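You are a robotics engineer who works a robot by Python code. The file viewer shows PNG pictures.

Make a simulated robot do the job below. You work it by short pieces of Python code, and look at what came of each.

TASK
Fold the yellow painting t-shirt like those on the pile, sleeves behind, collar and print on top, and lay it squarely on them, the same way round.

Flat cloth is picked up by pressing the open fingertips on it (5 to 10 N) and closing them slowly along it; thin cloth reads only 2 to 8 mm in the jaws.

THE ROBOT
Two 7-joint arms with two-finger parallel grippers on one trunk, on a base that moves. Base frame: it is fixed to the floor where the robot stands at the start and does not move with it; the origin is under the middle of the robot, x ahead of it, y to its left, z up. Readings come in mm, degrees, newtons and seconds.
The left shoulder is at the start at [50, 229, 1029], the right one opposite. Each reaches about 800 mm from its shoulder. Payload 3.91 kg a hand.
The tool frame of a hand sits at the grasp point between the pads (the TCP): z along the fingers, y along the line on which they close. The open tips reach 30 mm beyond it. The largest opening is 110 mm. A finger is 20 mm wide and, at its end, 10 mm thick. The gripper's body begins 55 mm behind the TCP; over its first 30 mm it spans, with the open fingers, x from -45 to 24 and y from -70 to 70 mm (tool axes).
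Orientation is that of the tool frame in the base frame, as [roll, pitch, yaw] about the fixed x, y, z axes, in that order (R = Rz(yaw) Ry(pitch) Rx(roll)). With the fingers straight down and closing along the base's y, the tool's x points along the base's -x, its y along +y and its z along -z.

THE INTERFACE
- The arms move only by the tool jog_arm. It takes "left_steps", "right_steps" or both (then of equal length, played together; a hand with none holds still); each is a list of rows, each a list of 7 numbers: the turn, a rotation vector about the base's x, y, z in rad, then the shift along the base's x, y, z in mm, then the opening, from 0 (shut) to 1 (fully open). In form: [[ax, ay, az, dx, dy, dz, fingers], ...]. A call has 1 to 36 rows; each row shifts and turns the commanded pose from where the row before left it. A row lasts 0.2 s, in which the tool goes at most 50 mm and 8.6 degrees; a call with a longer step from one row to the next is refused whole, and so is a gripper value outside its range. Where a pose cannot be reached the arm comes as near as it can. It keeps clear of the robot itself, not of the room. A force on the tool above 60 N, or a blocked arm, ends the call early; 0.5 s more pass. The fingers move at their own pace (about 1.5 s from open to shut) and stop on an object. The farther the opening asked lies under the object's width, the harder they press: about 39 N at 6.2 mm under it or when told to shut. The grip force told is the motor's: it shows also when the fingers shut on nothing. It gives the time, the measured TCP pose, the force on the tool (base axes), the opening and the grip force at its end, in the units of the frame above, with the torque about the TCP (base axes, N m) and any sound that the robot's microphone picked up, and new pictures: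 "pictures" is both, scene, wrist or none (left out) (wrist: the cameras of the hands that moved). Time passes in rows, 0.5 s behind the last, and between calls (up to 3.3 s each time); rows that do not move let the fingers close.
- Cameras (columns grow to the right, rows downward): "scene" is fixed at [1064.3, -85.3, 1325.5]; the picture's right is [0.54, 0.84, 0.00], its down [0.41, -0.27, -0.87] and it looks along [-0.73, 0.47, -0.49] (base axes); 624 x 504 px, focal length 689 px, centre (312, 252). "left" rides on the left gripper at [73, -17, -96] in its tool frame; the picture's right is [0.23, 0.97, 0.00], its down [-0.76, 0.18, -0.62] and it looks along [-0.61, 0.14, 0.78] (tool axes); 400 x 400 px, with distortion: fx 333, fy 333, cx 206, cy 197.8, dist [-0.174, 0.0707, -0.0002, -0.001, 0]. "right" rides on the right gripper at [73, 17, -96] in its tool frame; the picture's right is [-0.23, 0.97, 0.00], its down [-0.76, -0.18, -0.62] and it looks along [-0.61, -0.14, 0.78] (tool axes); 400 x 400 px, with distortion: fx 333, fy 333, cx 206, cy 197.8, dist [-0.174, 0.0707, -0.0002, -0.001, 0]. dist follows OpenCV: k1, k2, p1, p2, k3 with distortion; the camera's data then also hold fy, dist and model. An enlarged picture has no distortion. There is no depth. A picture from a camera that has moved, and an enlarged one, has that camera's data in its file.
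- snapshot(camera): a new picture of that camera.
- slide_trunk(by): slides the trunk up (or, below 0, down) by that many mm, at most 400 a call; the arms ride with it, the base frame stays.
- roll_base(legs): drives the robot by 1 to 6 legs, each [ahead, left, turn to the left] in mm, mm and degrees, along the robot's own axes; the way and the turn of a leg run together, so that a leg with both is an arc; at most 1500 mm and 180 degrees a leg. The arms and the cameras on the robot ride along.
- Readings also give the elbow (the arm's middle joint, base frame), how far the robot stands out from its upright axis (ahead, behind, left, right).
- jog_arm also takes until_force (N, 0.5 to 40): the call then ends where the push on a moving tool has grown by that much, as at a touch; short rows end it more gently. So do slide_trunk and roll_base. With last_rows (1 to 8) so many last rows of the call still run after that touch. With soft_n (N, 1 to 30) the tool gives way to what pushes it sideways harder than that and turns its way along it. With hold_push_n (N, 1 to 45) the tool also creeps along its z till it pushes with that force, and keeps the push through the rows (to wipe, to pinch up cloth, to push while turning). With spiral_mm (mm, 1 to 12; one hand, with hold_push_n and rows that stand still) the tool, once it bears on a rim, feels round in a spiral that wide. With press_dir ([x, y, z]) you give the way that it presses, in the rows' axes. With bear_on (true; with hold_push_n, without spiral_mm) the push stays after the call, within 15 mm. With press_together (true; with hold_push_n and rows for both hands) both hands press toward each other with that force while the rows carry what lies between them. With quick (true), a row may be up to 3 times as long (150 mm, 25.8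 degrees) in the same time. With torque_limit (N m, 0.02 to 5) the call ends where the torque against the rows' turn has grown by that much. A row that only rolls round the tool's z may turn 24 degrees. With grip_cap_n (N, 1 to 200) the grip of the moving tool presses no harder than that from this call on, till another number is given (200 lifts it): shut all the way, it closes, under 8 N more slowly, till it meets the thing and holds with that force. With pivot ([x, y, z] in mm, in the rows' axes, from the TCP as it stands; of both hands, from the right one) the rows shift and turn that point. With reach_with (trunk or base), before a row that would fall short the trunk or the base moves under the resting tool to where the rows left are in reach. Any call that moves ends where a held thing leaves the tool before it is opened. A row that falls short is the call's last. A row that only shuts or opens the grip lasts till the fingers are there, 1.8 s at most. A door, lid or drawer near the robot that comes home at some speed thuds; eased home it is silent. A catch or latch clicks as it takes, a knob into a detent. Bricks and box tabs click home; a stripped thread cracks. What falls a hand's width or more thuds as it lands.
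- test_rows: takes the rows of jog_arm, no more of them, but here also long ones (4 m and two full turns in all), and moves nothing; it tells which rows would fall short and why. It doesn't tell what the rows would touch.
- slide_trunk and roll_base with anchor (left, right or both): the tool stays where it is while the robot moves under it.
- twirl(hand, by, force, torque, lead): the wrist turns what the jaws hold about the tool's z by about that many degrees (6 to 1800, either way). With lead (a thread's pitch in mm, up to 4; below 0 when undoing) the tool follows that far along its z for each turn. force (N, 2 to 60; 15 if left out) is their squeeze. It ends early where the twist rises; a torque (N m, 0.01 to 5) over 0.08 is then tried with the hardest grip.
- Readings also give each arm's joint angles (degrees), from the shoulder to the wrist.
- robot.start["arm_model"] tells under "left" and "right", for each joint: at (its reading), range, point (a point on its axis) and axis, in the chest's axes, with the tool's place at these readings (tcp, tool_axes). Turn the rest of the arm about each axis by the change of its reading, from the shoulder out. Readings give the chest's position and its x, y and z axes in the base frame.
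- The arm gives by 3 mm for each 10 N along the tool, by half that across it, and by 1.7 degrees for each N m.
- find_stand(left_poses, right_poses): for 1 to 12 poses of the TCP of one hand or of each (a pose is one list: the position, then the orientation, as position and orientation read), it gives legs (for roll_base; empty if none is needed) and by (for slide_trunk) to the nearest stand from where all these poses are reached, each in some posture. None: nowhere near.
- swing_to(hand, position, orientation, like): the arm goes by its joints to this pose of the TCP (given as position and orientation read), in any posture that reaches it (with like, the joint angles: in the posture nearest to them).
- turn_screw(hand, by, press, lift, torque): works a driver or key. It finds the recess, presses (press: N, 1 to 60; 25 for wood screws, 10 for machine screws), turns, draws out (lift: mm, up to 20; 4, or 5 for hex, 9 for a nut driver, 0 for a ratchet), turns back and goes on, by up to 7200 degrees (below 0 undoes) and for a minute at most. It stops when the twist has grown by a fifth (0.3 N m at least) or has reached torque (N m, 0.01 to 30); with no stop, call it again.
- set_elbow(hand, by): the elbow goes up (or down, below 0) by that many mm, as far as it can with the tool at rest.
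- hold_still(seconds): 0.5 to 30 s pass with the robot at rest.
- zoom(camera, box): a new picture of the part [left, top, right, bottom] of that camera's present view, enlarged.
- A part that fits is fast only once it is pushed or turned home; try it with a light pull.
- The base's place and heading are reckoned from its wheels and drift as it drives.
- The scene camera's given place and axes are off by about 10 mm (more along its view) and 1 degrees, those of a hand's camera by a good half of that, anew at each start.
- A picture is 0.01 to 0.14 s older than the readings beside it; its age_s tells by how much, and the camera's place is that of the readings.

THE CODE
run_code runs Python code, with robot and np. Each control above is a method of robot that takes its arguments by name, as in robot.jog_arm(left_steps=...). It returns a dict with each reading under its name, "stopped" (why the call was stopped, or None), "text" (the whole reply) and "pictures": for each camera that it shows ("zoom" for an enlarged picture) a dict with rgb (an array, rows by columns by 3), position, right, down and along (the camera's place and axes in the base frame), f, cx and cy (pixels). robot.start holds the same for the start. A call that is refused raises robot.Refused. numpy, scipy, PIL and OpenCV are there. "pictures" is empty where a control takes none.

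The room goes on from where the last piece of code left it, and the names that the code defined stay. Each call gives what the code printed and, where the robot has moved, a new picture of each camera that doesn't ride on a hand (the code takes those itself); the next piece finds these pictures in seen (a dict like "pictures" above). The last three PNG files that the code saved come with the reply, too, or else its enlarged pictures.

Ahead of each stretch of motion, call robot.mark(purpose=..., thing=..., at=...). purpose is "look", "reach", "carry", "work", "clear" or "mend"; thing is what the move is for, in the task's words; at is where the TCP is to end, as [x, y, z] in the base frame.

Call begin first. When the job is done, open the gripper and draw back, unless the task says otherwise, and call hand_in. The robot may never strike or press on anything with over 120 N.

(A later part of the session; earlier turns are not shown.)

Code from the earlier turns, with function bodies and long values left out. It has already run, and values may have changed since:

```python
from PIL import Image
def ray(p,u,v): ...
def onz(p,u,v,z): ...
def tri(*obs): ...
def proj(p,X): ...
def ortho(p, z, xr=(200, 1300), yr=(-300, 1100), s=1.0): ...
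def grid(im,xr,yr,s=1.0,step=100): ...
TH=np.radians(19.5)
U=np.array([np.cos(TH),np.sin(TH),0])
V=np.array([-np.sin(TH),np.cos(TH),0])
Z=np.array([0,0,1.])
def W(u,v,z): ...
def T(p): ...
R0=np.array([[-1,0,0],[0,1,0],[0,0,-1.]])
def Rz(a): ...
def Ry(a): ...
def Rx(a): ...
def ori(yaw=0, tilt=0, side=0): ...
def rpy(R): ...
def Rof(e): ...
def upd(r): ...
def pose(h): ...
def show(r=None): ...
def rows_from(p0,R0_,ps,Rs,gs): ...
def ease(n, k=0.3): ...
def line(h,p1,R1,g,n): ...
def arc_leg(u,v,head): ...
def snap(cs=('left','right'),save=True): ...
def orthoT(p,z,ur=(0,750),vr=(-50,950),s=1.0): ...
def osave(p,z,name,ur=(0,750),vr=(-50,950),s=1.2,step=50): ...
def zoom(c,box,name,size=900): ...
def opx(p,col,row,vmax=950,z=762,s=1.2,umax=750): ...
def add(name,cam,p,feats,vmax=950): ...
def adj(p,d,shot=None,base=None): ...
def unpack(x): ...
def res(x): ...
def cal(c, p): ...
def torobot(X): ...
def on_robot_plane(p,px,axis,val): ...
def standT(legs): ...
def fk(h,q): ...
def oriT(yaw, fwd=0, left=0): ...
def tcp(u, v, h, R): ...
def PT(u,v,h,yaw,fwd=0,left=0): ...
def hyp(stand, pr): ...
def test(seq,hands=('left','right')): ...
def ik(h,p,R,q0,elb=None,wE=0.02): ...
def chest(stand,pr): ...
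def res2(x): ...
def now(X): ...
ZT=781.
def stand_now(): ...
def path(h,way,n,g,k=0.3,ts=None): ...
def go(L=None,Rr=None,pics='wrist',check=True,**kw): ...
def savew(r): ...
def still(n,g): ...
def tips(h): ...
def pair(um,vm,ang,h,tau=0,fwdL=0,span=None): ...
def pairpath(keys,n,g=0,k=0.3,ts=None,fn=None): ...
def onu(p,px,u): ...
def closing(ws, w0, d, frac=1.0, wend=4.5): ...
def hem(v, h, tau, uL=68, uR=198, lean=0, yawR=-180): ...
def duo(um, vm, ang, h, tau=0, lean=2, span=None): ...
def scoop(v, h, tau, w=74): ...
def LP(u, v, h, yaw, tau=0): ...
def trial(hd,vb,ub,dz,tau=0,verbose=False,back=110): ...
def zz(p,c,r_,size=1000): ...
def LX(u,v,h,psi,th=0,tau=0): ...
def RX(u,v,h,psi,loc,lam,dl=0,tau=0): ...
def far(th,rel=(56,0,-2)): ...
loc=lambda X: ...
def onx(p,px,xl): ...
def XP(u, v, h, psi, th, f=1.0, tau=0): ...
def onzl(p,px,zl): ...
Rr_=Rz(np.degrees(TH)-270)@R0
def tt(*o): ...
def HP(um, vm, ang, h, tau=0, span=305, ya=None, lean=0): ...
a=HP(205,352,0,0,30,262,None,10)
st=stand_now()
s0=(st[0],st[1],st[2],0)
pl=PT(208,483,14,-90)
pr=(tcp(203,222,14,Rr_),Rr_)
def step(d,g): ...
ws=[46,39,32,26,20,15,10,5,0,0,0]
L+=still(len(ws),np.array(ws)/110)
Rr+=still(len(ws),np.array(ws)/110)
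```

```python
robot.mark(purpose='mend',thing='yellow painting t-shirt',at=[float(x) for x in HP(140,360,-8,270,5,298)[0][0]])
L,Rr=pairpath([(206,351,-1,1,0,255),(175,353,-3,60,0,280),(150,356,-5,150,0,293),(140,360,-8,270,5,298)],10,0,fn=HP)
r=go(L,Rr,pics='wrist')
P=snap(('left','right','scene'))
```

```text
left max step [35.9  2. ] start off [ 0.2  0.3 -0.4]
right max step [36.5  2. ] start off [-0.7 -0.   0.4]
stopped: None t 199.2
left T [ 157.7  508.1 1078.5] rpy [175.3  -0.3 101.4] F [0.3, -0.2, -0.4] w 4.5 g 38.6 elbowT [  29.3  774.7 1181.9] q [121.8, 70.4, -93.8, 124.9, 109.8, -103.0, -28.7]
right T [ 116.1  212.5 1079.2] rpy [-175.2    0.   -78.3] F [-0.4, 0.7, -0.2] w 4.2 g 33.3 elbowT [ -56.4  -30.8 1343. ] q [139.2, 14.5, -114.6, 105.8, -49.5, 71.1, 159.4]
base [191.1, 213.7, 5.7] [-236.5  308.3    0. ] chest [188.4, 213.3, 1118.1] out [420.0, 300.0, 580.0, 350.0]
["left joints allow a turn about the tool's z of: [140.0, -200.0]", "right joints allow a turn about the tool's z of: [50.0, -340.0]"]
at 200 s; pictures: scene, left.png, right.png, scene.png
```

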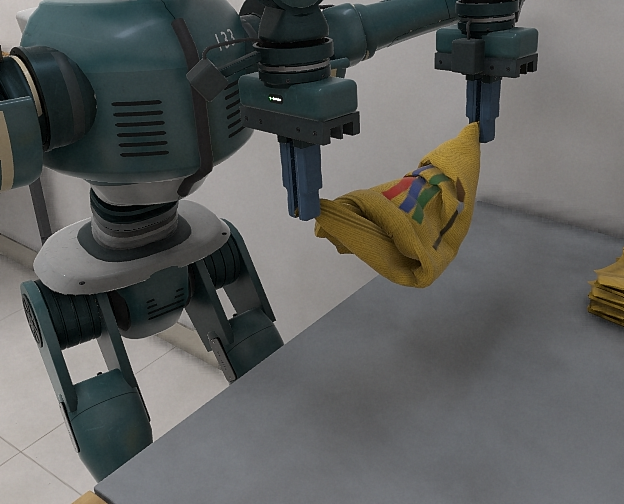

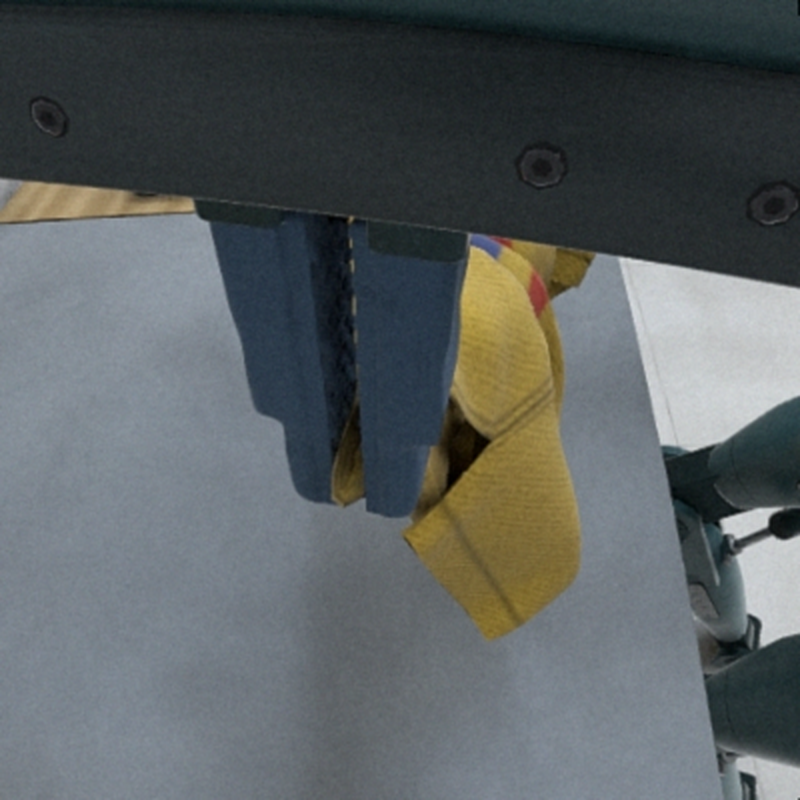

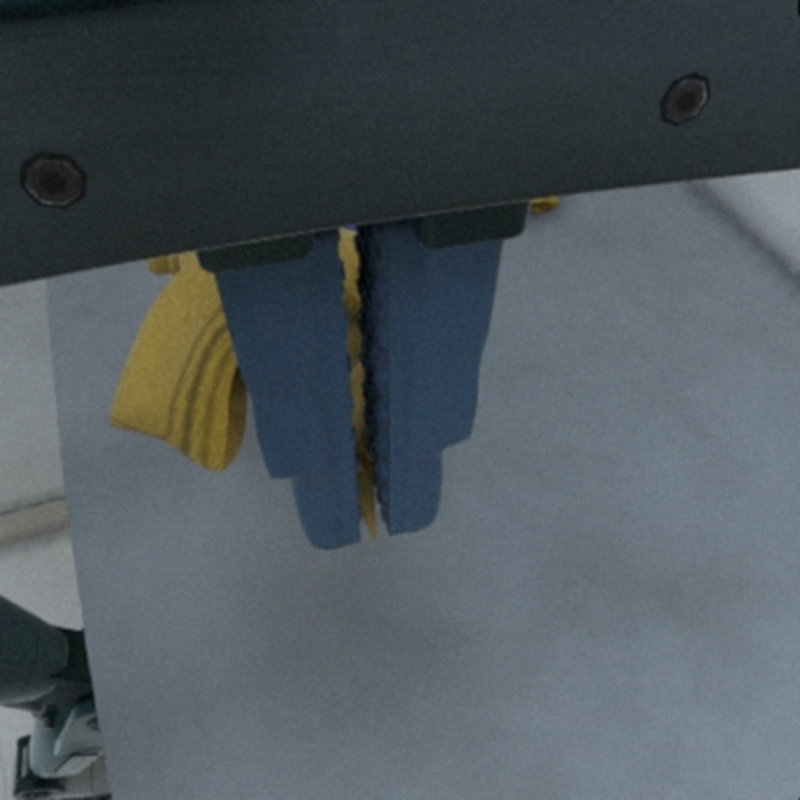

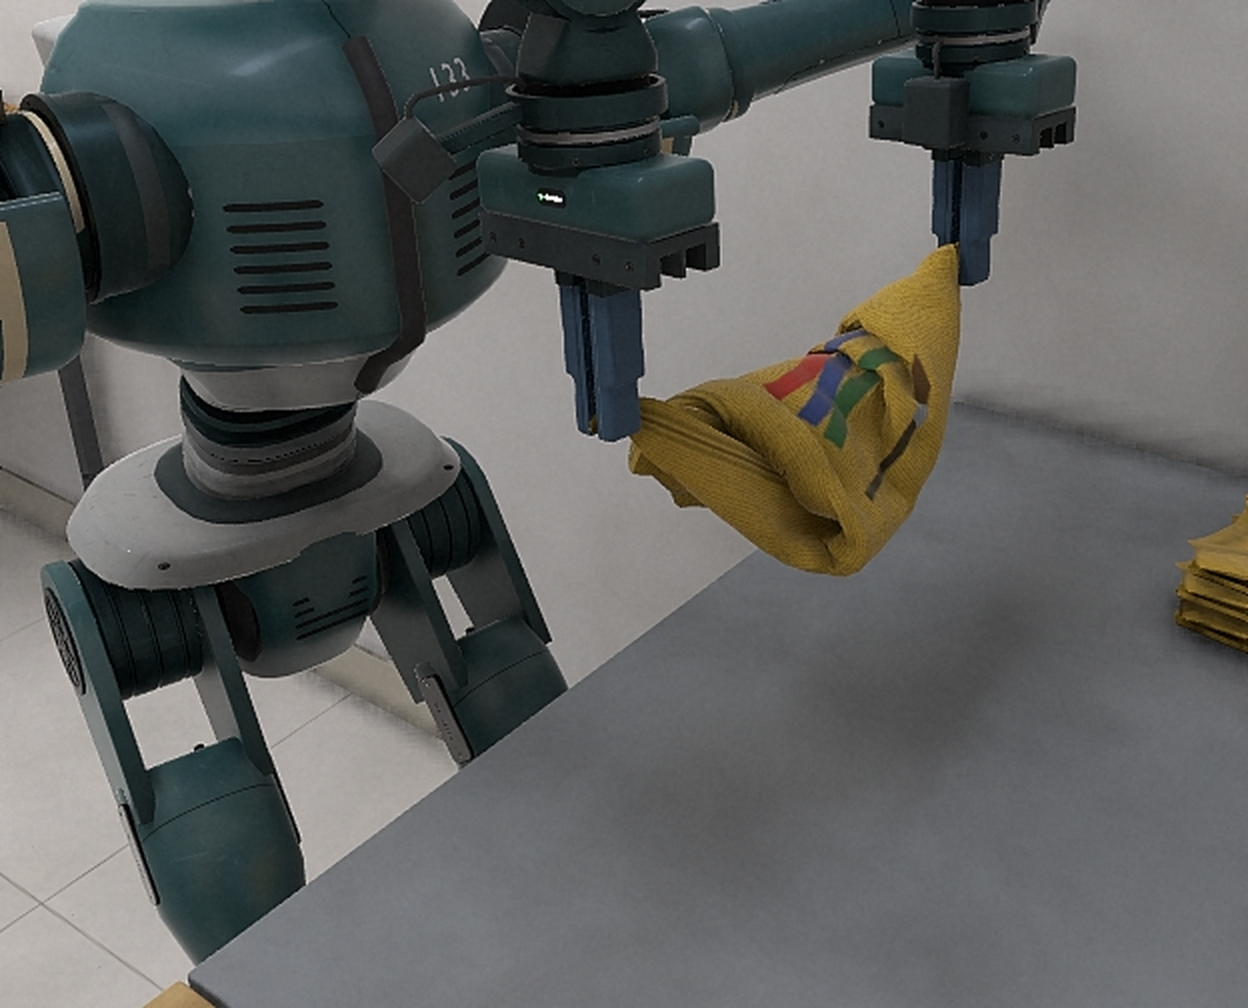

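```python
zs=zoom('scene',[295,105,505,315],'zs.png',1000)
zl=zoom('left',[60,50,280,300],'zl.png',800)
```

```text
at 200 s; pictures: zs.png, zl.png
```

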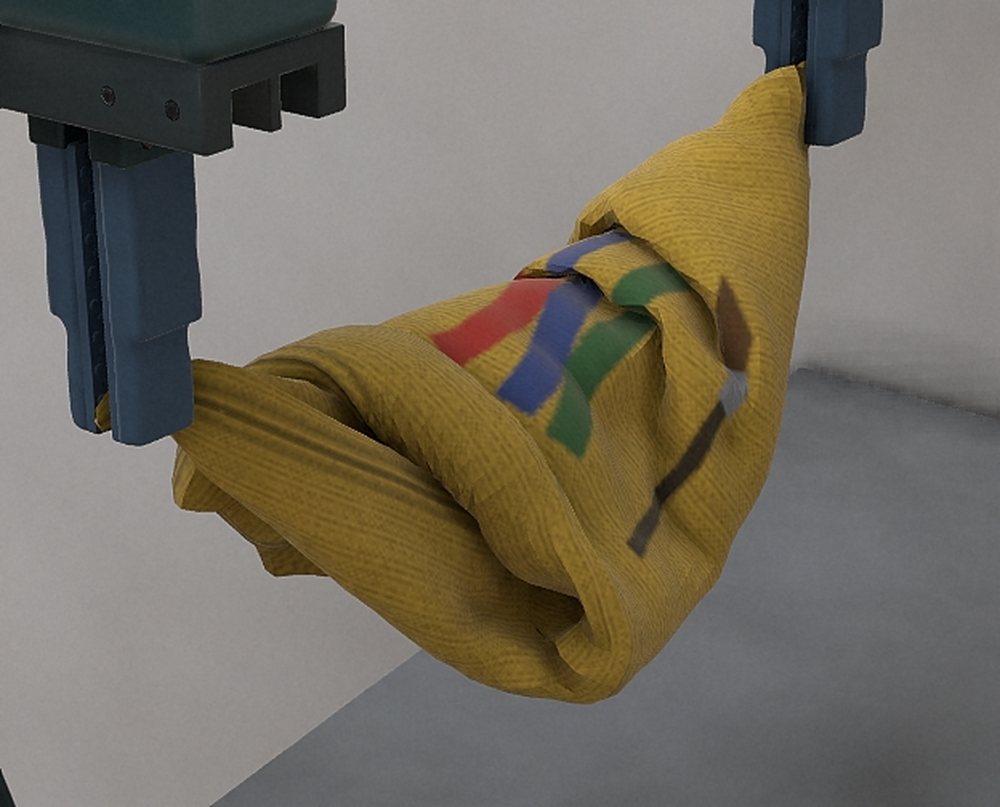

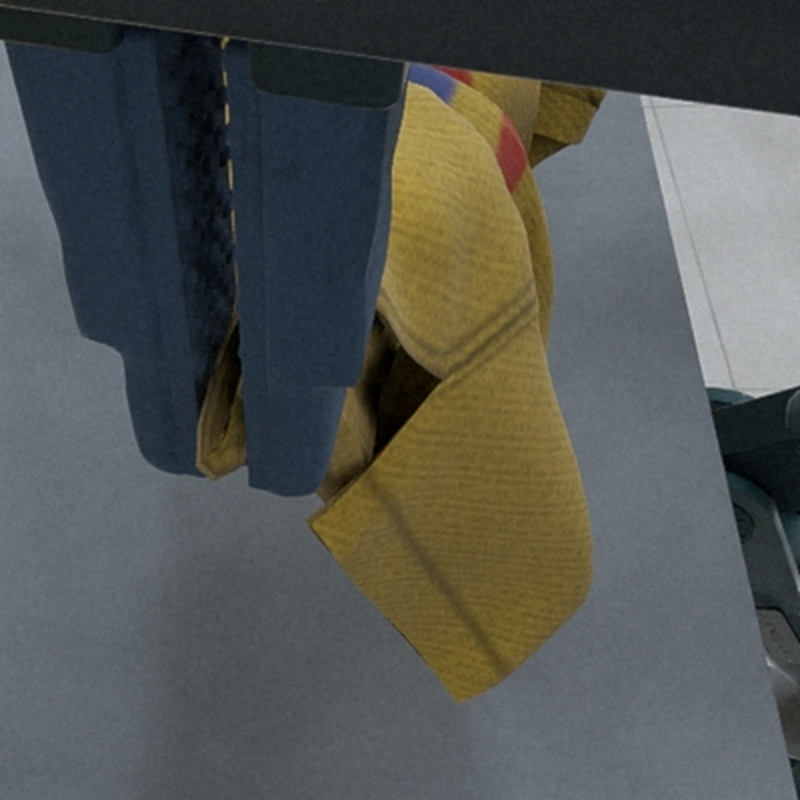

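```python
cs=cal('scene',zs);k=zs['rgb'].shape[1]/1000
def onv(c,x,y,v):
    o,d=ray(c,x,y);a=T(o);b=T(o+d)-a;return np.round(a+b*(v-a[1])/b[1]-[0,0,ZT],1)
for v in (280,300,320): print(onv(cs,590*k,700*k,v),onv(cs,700*k,600*k,v+60))
show()
for tau in (-30,-45,-60):
    print(tau,test([(s0,*HP(190,360,-8,180,tau,300)),(s0,*HP(290,350,-8,80,tau,300))])[:400])
```

```text
[219.2 280.  191. ] [219.2 340.  194.1]
[208.7 300.  177.3] [209.7 360.  181.9]
[198.1 320.  163.5] [200.2 380.  169.7]
left T [ 157.7  508.1 1078.5] rpy [175.3  -0.3 101.4] F [0.3, -0.2, -0.4] w 4.5 g 38.6 elbowT [  29.3  774.7 1181.9] q [121.8, 70.4, -93.8, 124.9, 109.8, -103.0, -28.7]
right T [ 116.1  212.5 1079.2] rpy [-175.2    0.   -78.3] F [-0.4, 0.7, -0.2] w 4.2 g 33.3 elbowT [ -56.4  -30.8 1343. ] q [139.2, 14.5, -114.6, 105.8, -49.5, 71.1, 159.4]
base [191.1, 213.7, 5.7] [-236.5  308.3    0. ] chest [188.4, 213.3, 1118.1] out [420.0, 300.0, 580.0, 350.0]
-30 right hand would fall short: row 2 (row 2: the arm is stretched; short by 30.0 mm and 0.0 degrees; no clear posture reaches the last pose from here; it does with the base 100.0 mm ahead and 0.0 to the left; it does with the tool turned by [6.0, -29.0, 0.0] degrees about the base axes; with reach_with the robot looks for a place from which the rows are in reach)
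-45 left hand would fall short: row 2 (row 2: joint 3, 6 at its end (1 is at the shoulder); short by 8.0 mm and 0.0 degrees; no clear posture reaches the last pose from here; it does with the base 100.0 mm ahead and 0.0 to the left; it does with the tool turned by [19.0, -18.0, -15.0] degrees about the base axes; with reach_with the robot looks for a place from which the rows are in reach)
right hand 
-60 left hand would fall short: row 1, 2 (row 1: joint 3, 6 at its end (1 is at the shoulder); short by 6.0 mm and 3.0 degrees; no clear posture reaches the last pose from here; it does with the base 100.0 mm ahead and 0.0 to the left; with reach_with the robot looks for a place from which the rows are in reach)
right hand would fall short: row 1, 2 (row 1: joint 3, 6 at its end (1 is at the shoulder)
at 200 s; pictures: scene
```

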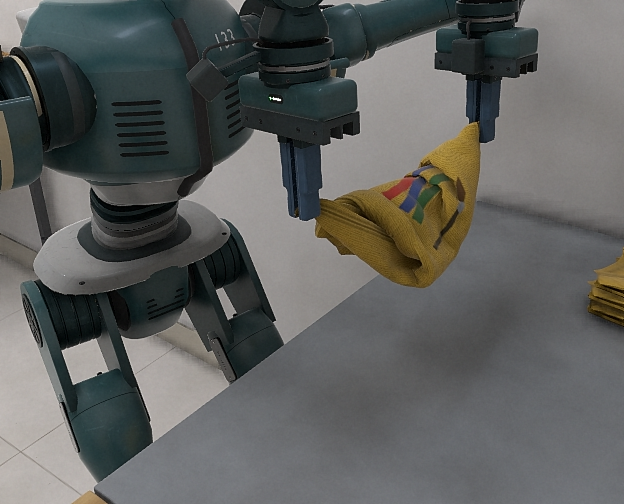

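```python
R1=Rz(np.degrees(TH)-265)@R0; pr=(tcp(190,270,520,R1),R1)
pl=LX(190,540,260,-90,30)
robot.mark(purpose='mend',thing='yellow painting t-shirt',at=[float(x) for x in pr[0]])
p0,Ra=pose('left')
L=still(2,0.25)+path('left',[(p0+35*V+[0,0,10],Ra),pl],11,(0.25,0.5),ts=[0,0.4,1])
Rr=still(2,0)+path('right',[pr],11,0)
r=go(L,Rr,pics='wrist')
if r is not None: P=snap(('left','right','scene'))
```

```text
NOT RUN: right hand would fall short: row 12, 13 (row 12: joint 3, 6 at its end (1 is at the shoulder); short by 12.0 mm and 1.0 degrees; the last pose is in reach with the trunk moved by 100.0 mm; with reach_with the robot looks for a place from which the rows are in reach)
at 200 s; pictures: scene
```

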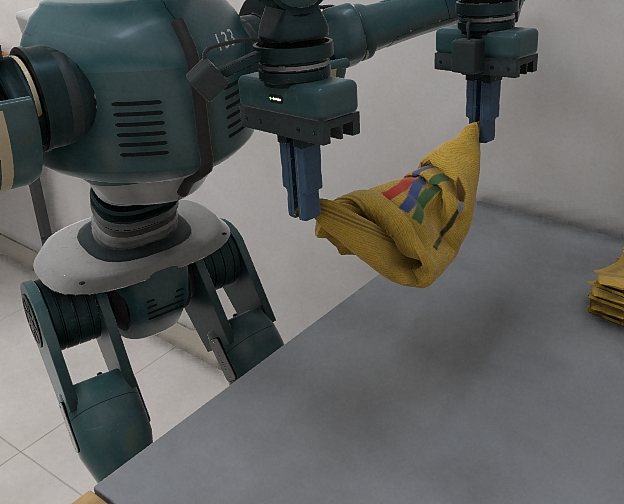

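```python
R1=Rz(np.degrees(TH))@Ry(-20)@Rx(10)@Rz(-265)@R0; pr=(tcp(190,270,530,R1),R1)
print([round(float(R1[:,2]@x),2) for x in (U,V,Z)])
robot.mark(purpose='mend',thing='yellow painting t-shirt',at=[float(x) for x in pr[0]])
L=still(2,0.25)+path('left',[(p0+35*V+[0,0,10],Ra),pl],11,(0.25,0.5),ts=[0,0.4,1])
Rr=still(2,0)+path('right',[pr],11,0)
r=go(L,Rr,pics='wrist')
if r is not None: P=snap(('left','right','scene'))
```

```text
[0.34, 0.17, -0.93]
stopped: None t 204.1
left T [ 190.4  554.8 1066.6] rpy [179.7  30.  109.4] F [0.1, 0.0, -0.5] w 55.6 g 0.1 elbowT [ -40.3  815.3 1130.1] q [114.3, 88.0, -93.1, 113.0, 121.9, -88.7, -46.7]
right T [ 179.7  264.8 1337.8] rpy [-159.2    7.8  -62.6] F [0.8, 0.6, -0.4] w 4.2 g 32.9 elbowT [ -69.3   40.4 1374. ] q [145.9, 2.5, -98.5, 56.4, -45.8, 93.9, 130.0]
base [191.1, 213.7, 5.7] [-236.5  308.3    0. ] chest [188.5, 213.3, 1118.0] out [460.0, 300.0, 600.0, 300.0]
["left joints allow a turn about the tool's z of: [120.0, -210.0]", "right joints allow a turn about the tool's z of: [60.0, -310.0]"]
at 205 s; pictures: scene, left.png, right.png, scene.png
```

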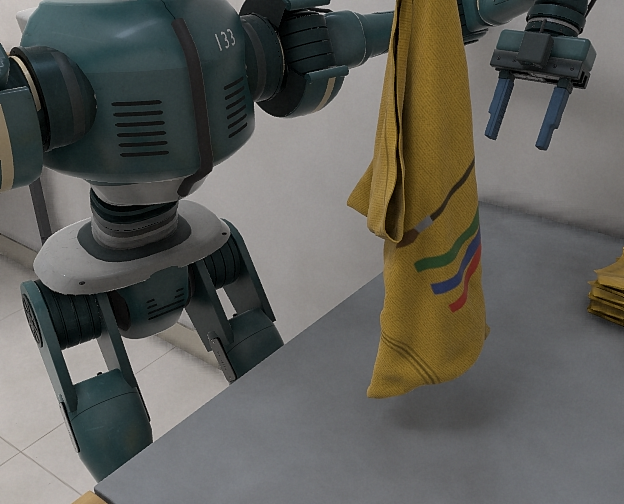

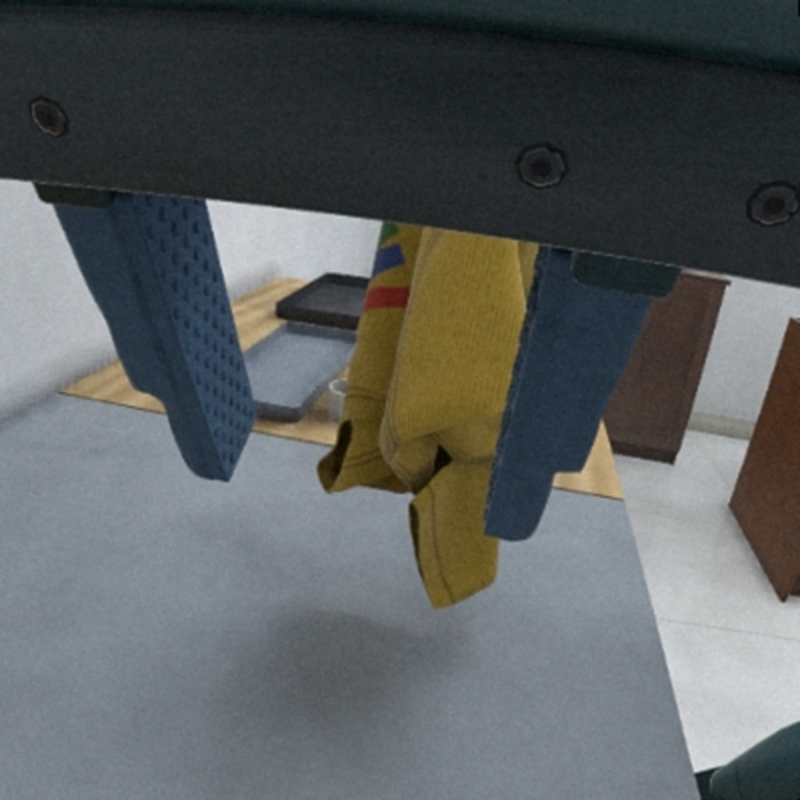

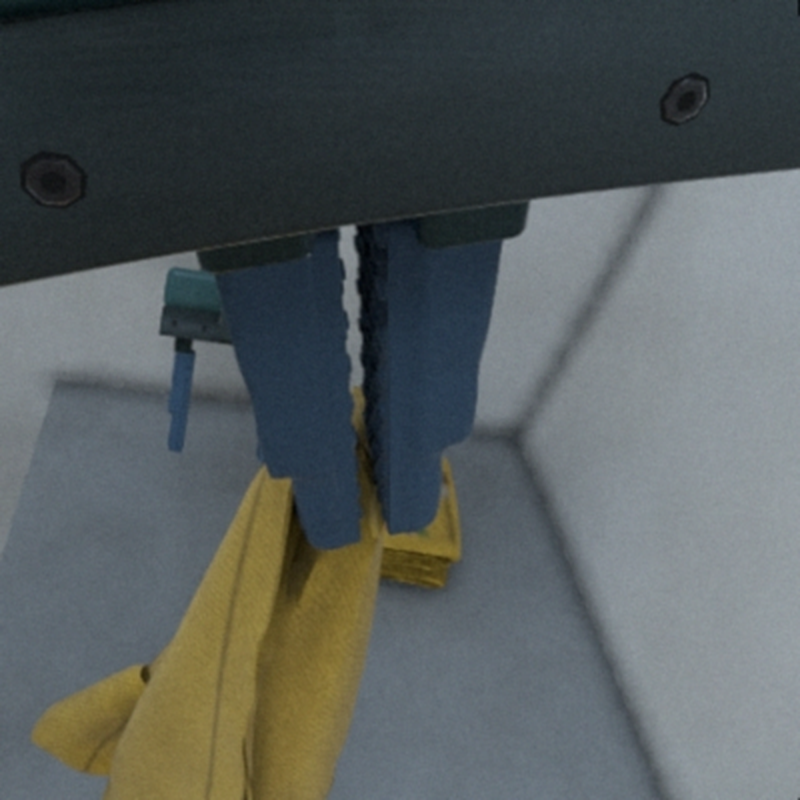

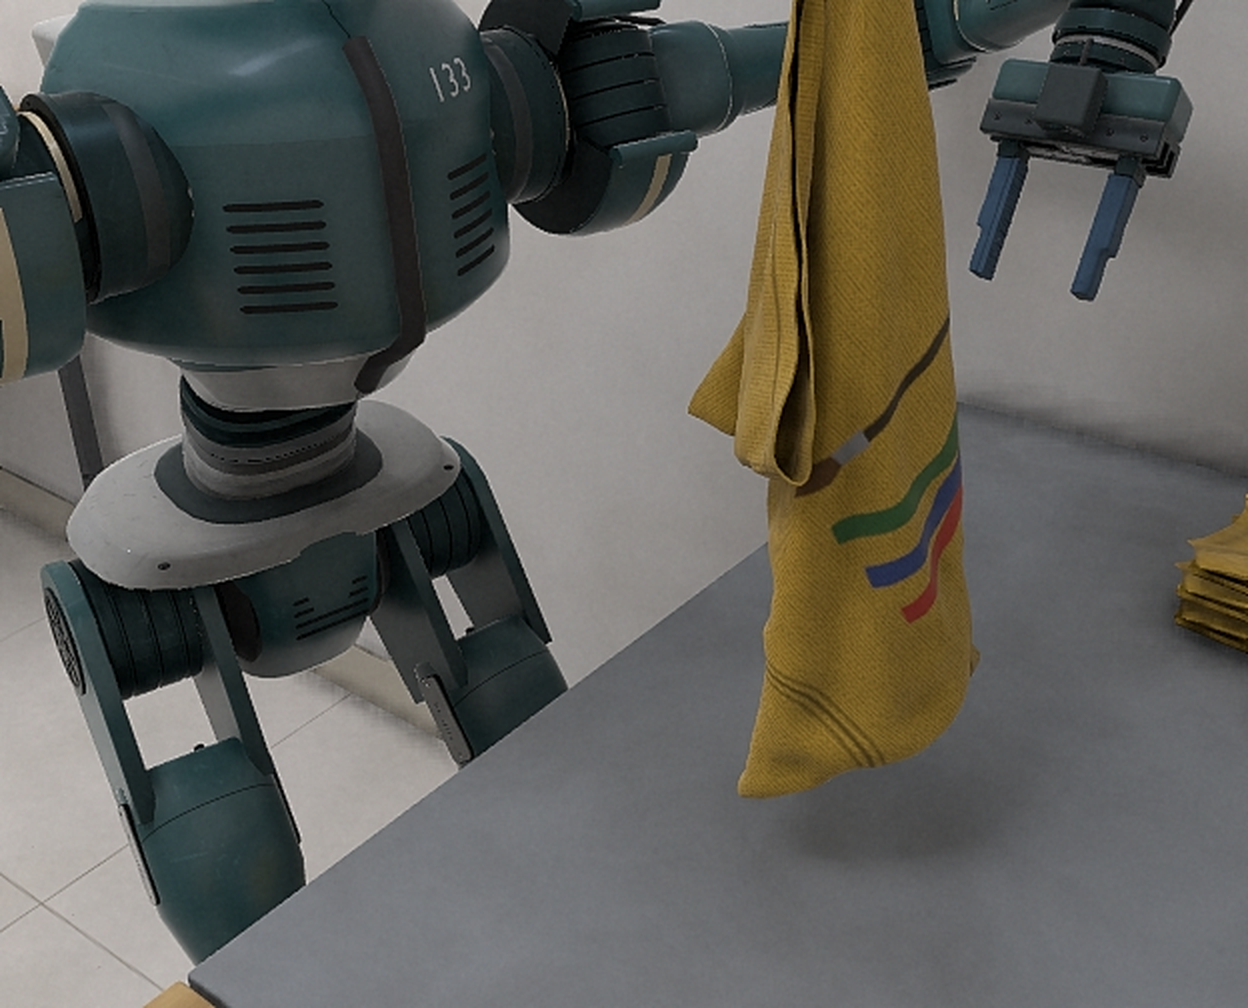

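```python
zs=zoom('scene',[320,140,520,420],'zs.png',800)
zl=zoom('left',[110,80,310,300],'zl.png',900)
zr=zoom('right',[230,0,400,170],'zr.png',800)
```

```text
at 208 s; pictures: zs.png, zl.png, zr.png
```

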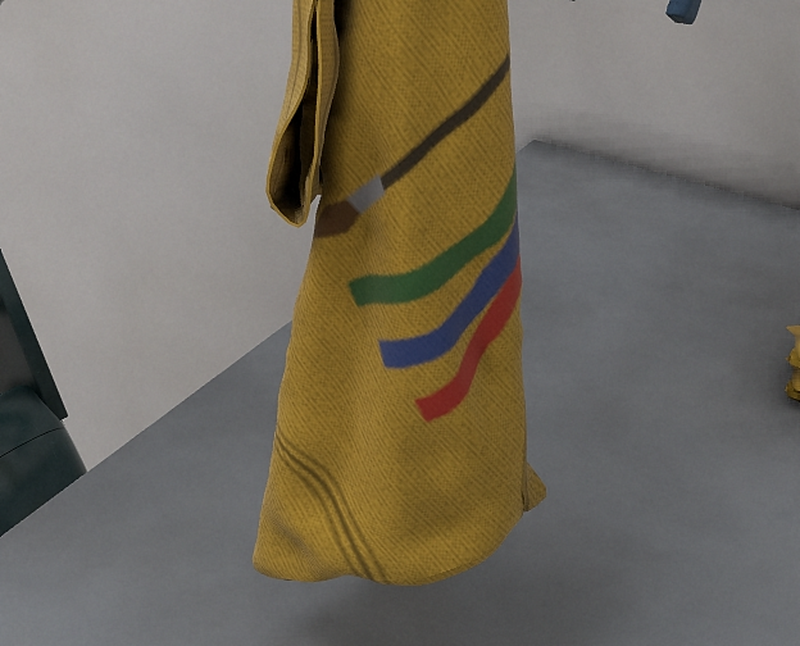

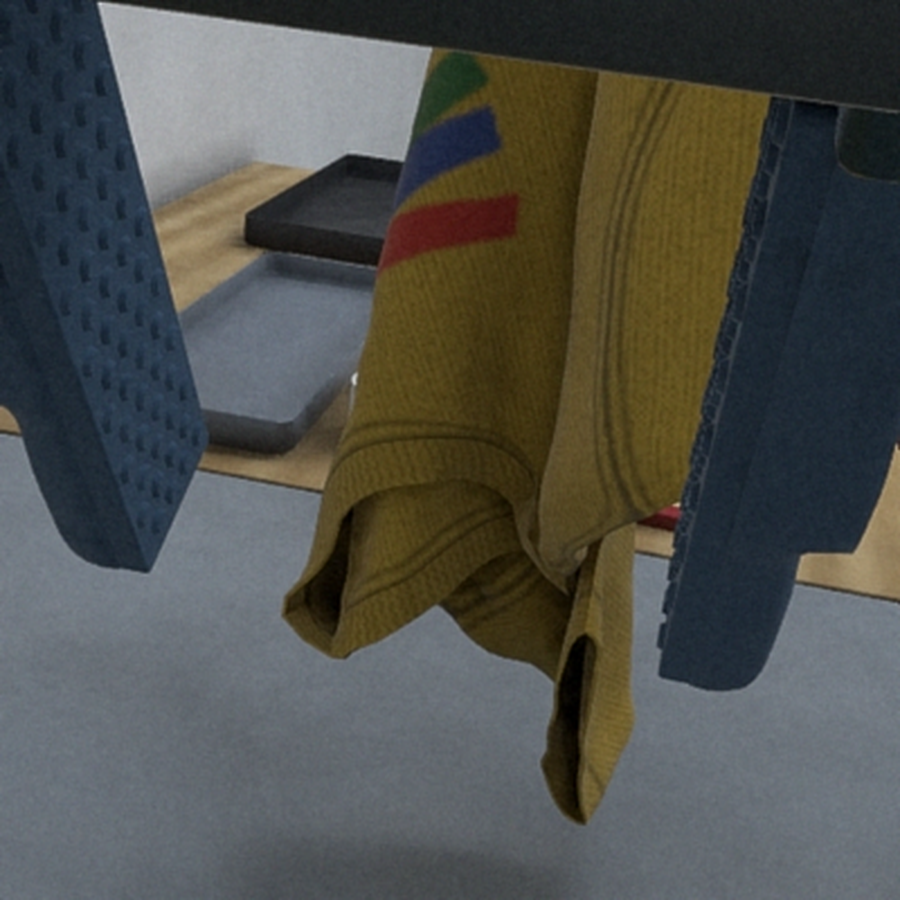

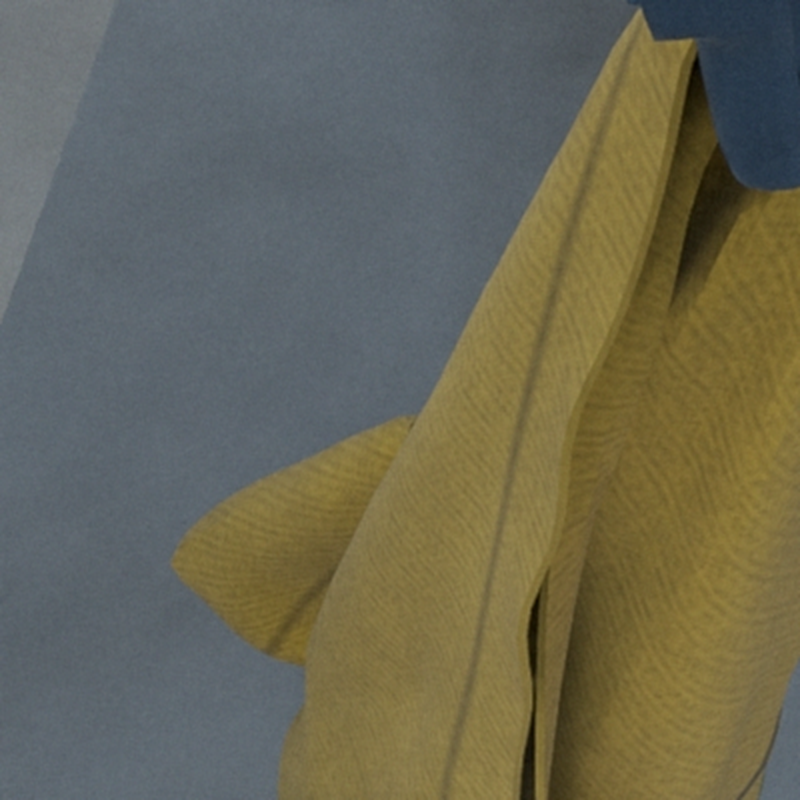

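```python
zs=zoom('scene',[300,100,540,420],'zs.png',800)
zl=zoom('left',[90,60,330,300],'zl.png',1000)
zr=zoom('right',[170,0,400,230],'zr.png',900)
```

```text
at 208 s; pictures: zs.png, zl.png, zr.png
```

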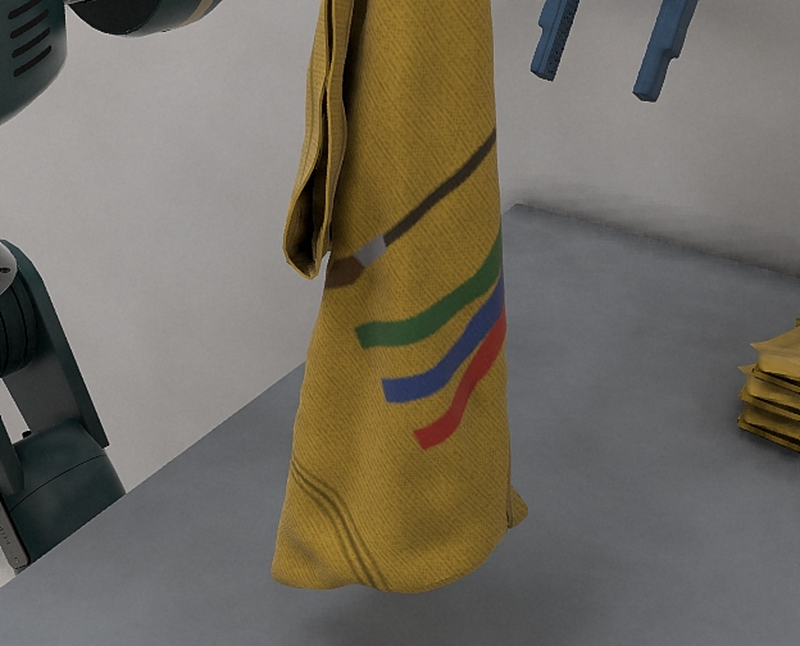

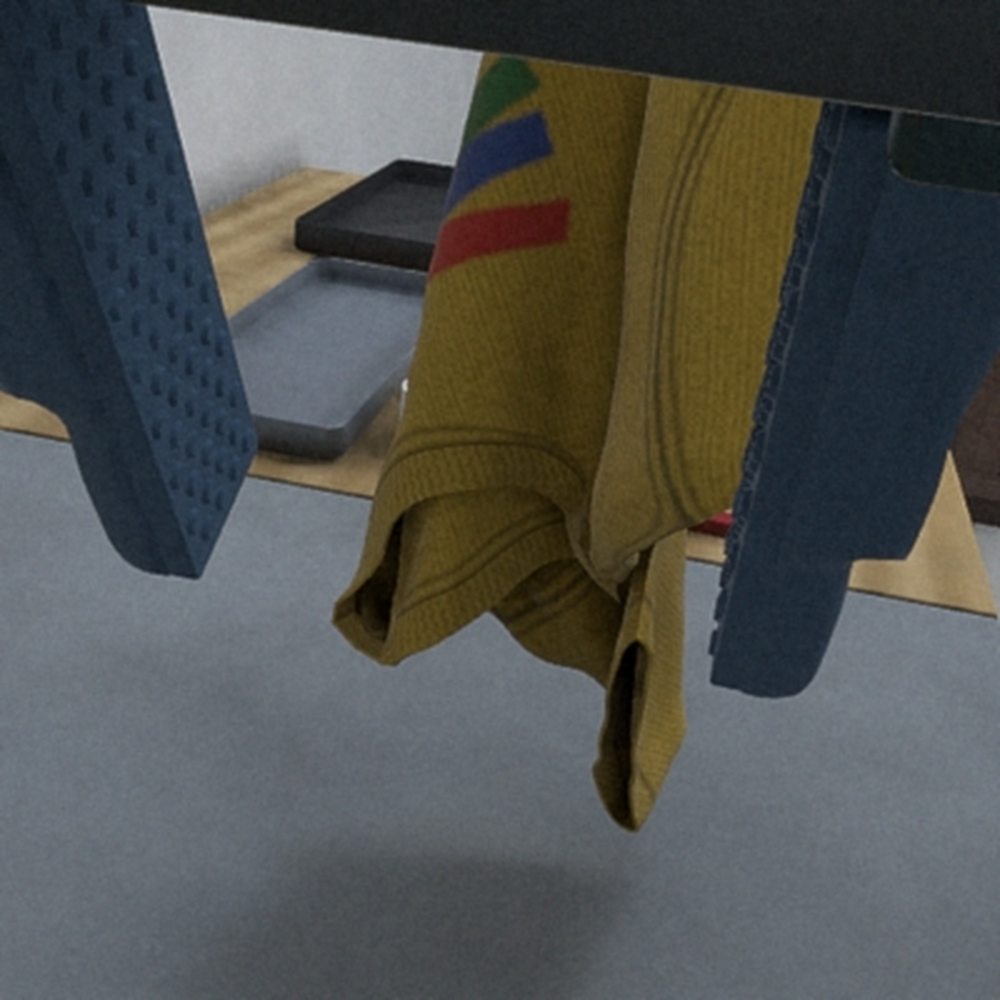

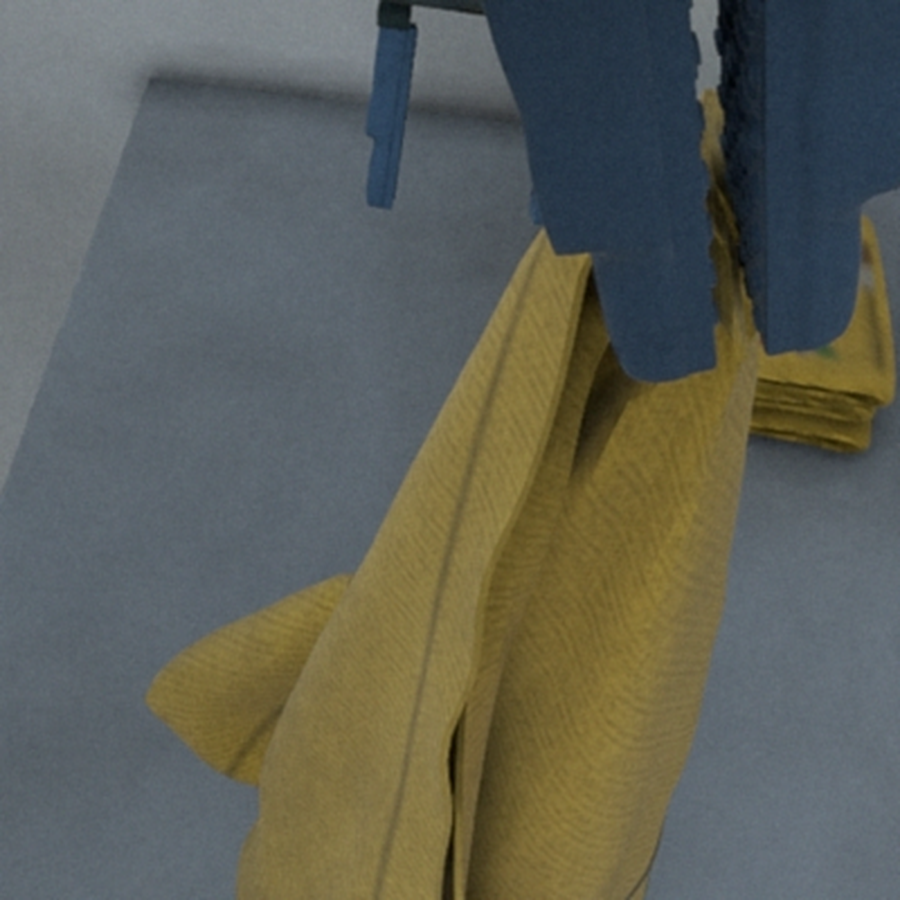

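```python
cs,cl,cr=cal('scene',zs),cal('left',zl),cal('right',zr)
k=zs['rgb'].shape[1]/800
print('collar tip',tt((cs,527*k,513*k),(cl,*zz(zl,333,615))))
print('cuffL',tt((cs,275*k,575*k),(cl,*zz(zl,635,828))))
print('scene corner vs right',tt((cs,275*k,575*k),(cr,*zz(zr,148,700,900))))
print('left vs right',tt((cl,*zz(zl,635,828)),(cr,*zz(zr,148,700,900))))
print('left2 vs right',tt((cl,*zz(zl,685,735)),(cr,*zz(zr,148,700,900))))
for h in (100,130,160,190,220,250):
    print(h,np.round(T(onz(cr,*zz(zr,148,700,900),ZT+h))[:2]),np.round(T(onz(cr,*zz(zr,345,575,900),ZT+h))[:2]),np.round(T(onz(cr,*zz(zr,255,785,900),ZT+h))[:2]))
for v in (280,310,340,370):
    print(v,onv(cl,*zz(zl,705,525),v),onv(cl,*zz(zl,725,90),v),onv(cl,*zz(zl,615,590),v),onv(cl,*zz(zl,568,220),v))
sp=cal('scene',P['scene'])
for v in (280,310,340,370): print('swing cuff',onv(sp,345,205,v),'hemL',onv(cs,312*k,277*k,v-50))
```

```text
collar tip (array([273.5, 319.1, 108.8]), [1.4, 1.4])
cuffL (array([156.2, 279.2,  27. ]), [11.5, 11.5])
scene corner vs right (array([  52.3,  486.5, -139. ]), [41.4, 41.4])
left vs right (array([134.6, 405.1, 123.6]), [31.8, 31.8])
left2 vs right (array([131.5, 394.6, 145. ]), [26.7, 26.7])
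100 [101. 415.] [170. 468.] [145. 381.]
130 [103. 401.] [169. 452.] [145. 370.]
160 [106. 388.] [167. 436.] [145. 359.]
190 [109. 375.] [166. 420.] [146. 347.]
220 [111. 362.] [165. 403.] [146. 336.]
250 [114. 349.] [164. 387.] [146. 325.]
280 [160.7 280.  145.2] [176.7 280.  282.2] [186.4 280.  115.5] [217.3 280.  238. ]
310 [161.1 310.  159.4] [175.8 310.  285.9] [184.8 310.  132. ] [213.3 310.  245.1]
340 [161.5 340.  173.6] [175.  340.  289.7] [183.2 340.  148.5] [209.4 340.  252.2]
370 [161.9 370.  187.8] [174.1 370.  293.4] [181.6 370.  165. ] [205.4 370.  259.3]
swing cuff [120.8 280.  254.8] hemL [192.8 230.  260.1]
swing cuff [ 99.4 310.  237.8] hemL [173.7 260.  241.7]
swing cuff [ 78.1 340.  220.8] hemL [154.6 290.  223.4]
swing cuff [ 56.8 370.  203.9] hemL [135.5 320.  205. ]
at 208 s; pictures: none, as the robot has not moved
```

```python
R1=Rz(np.degrees(TH))@Ry(-20)@Rx(10)@Rz(-265-42)@R0; pr=(tcp(215,250,530,R1),R1)
pl=LX(165,500,225,-75,58)
L=path('left',[pl],10,(0.5,0.55));Rr=path('right',[pr],10,0)
print(robot.test_rows(left_steps=L,right_steps=Rr)['text'])
robot.mark(purpose='mend',thing='sleeve of the yellow painting t-shirt',at=[float(x) for x in pl[0]])
r=go(L,Rr,pics='wrist')
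```

```text
every row is in reach
stopped: None t 210.3
left T [ 158.3  524.7 1021.8] rpy [-179.7   58.   124.7] F [0.3, 0.3, -0.4] w 61.6 g 0.1 elbowT [-141.   829.7 1081. ] q [112.8, 108.7, -106.9, 128.5, 129.7, -56.3, -51.7]
right T [ 205.4  244.5 1339.1] rpy [-169.    19.6 -103.7] F [1.0, 0.4, -0.6] w 3.8 g 32.7 elbowT [ -67.8   48.4 1373.1] q [146.3, 1.0, -105.7, 50.5, -41.7, 93.3, 164.6]
base [191.1, 213.7, 5.7] [-236.5  308.3    0. ] chest [188.5, 213.5, 1117.6] out [490.0, 300.0, 590.0, 300.0]
["left joints allow a turn about the tool's z of: [130.0, -250.0]", "right joints allow a turn about the tool's z of: [10.0, -340.0]"]
at 210 s; pictures: scene
```

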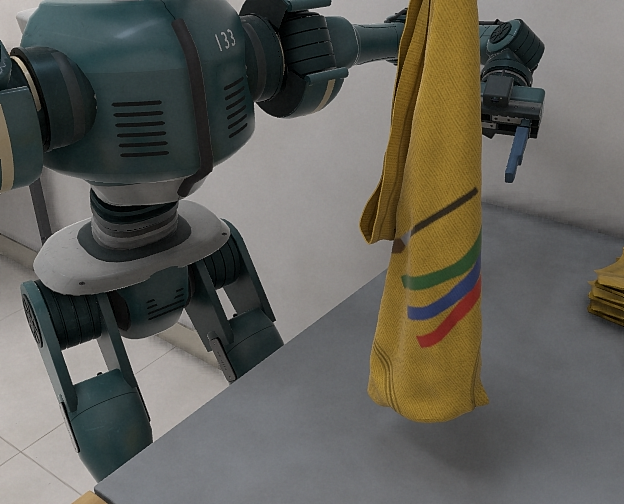

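```python
zl=zoom('left',[40,0,340,300],'zl.png',1000)
zr=zoom('right',[120,0,400,280],'zr.png',1000)
zs=zoom('scene',[320,140,560,440],'zs.png',800)
```

```text
at 211 s; pictures: zl.png, zr.png, zs.png
```

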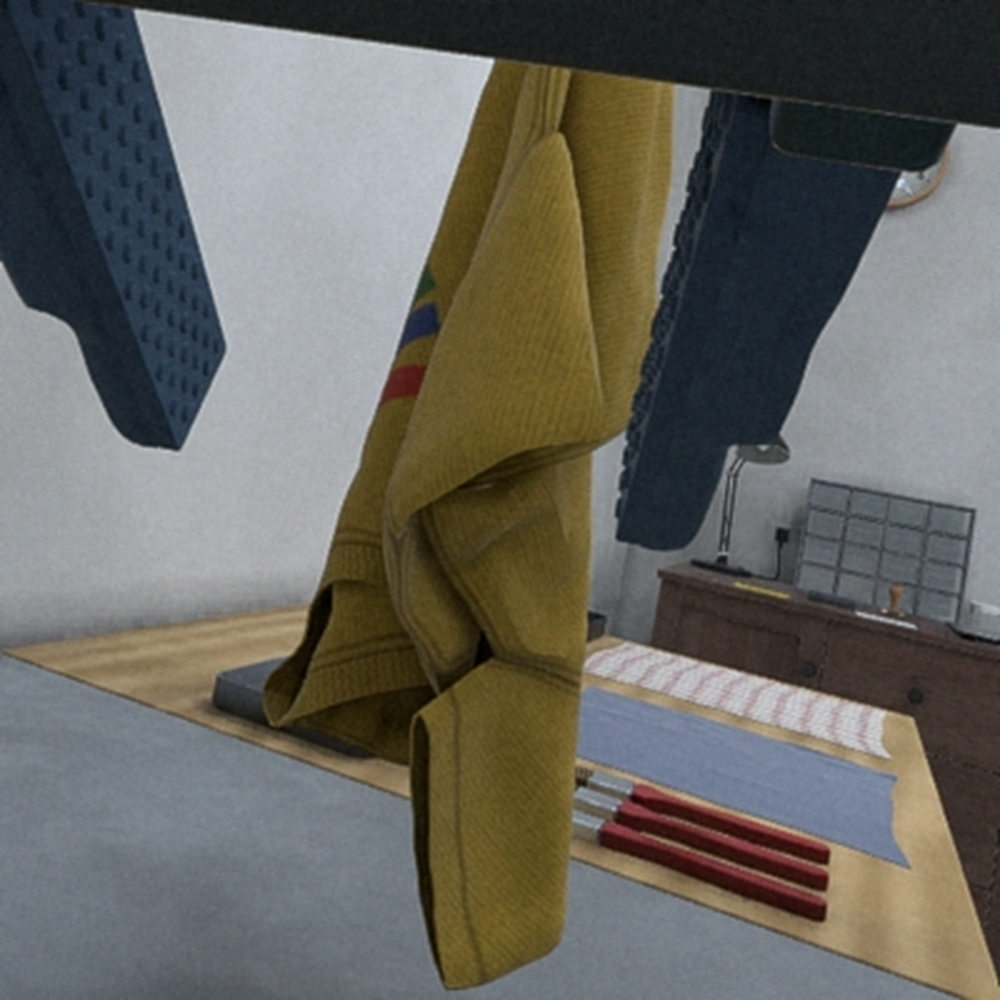

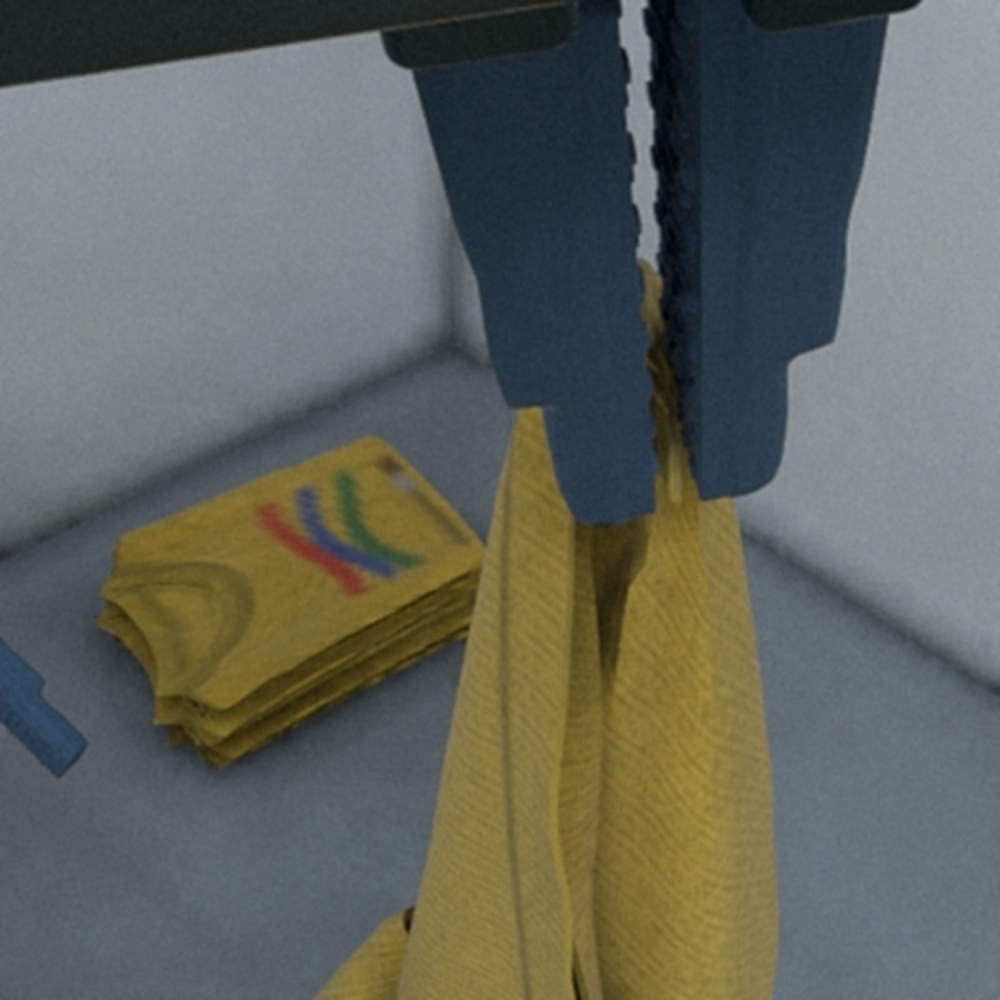

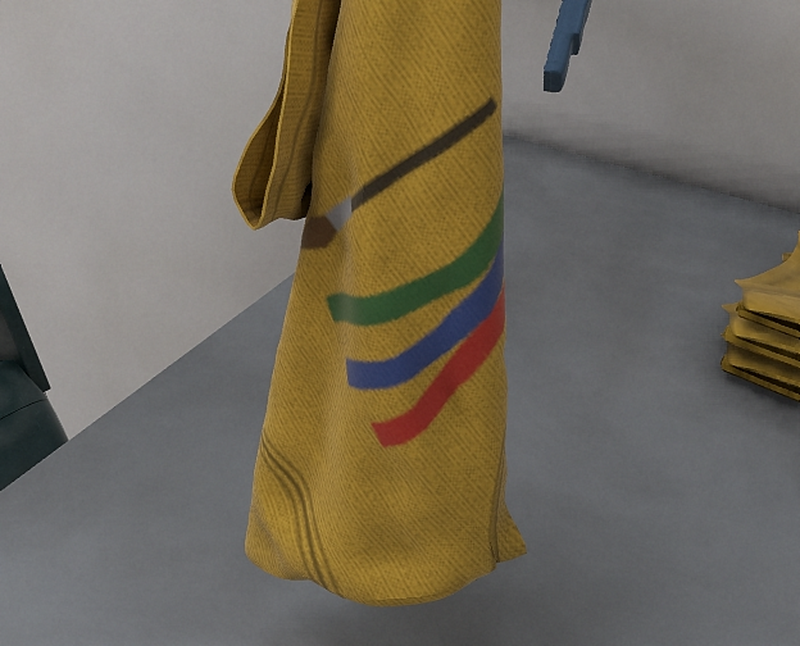

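```python
zl2=zoom('left',[120,110,280,290],'zl2.png',1000)
im=Image.open('zl2.png');a=np.array(im).astype(float);Image.fromarray(np.clip(a*1.7,0,255).astype(np.uint8)).save('zl2.png');print(im.size,zl2['rgb'].shape)
pr_=robot.snapshot(camera='right')['pictures']['right'];Image.fromarray(pr_['rgb']).rotate(180).resize((1000,1000),Image.LANCZOS).save('right.png')
```

```text
(1000, 1000) (400, 400, 3)
at 211 s; pictures: zl2.png, right.png
```

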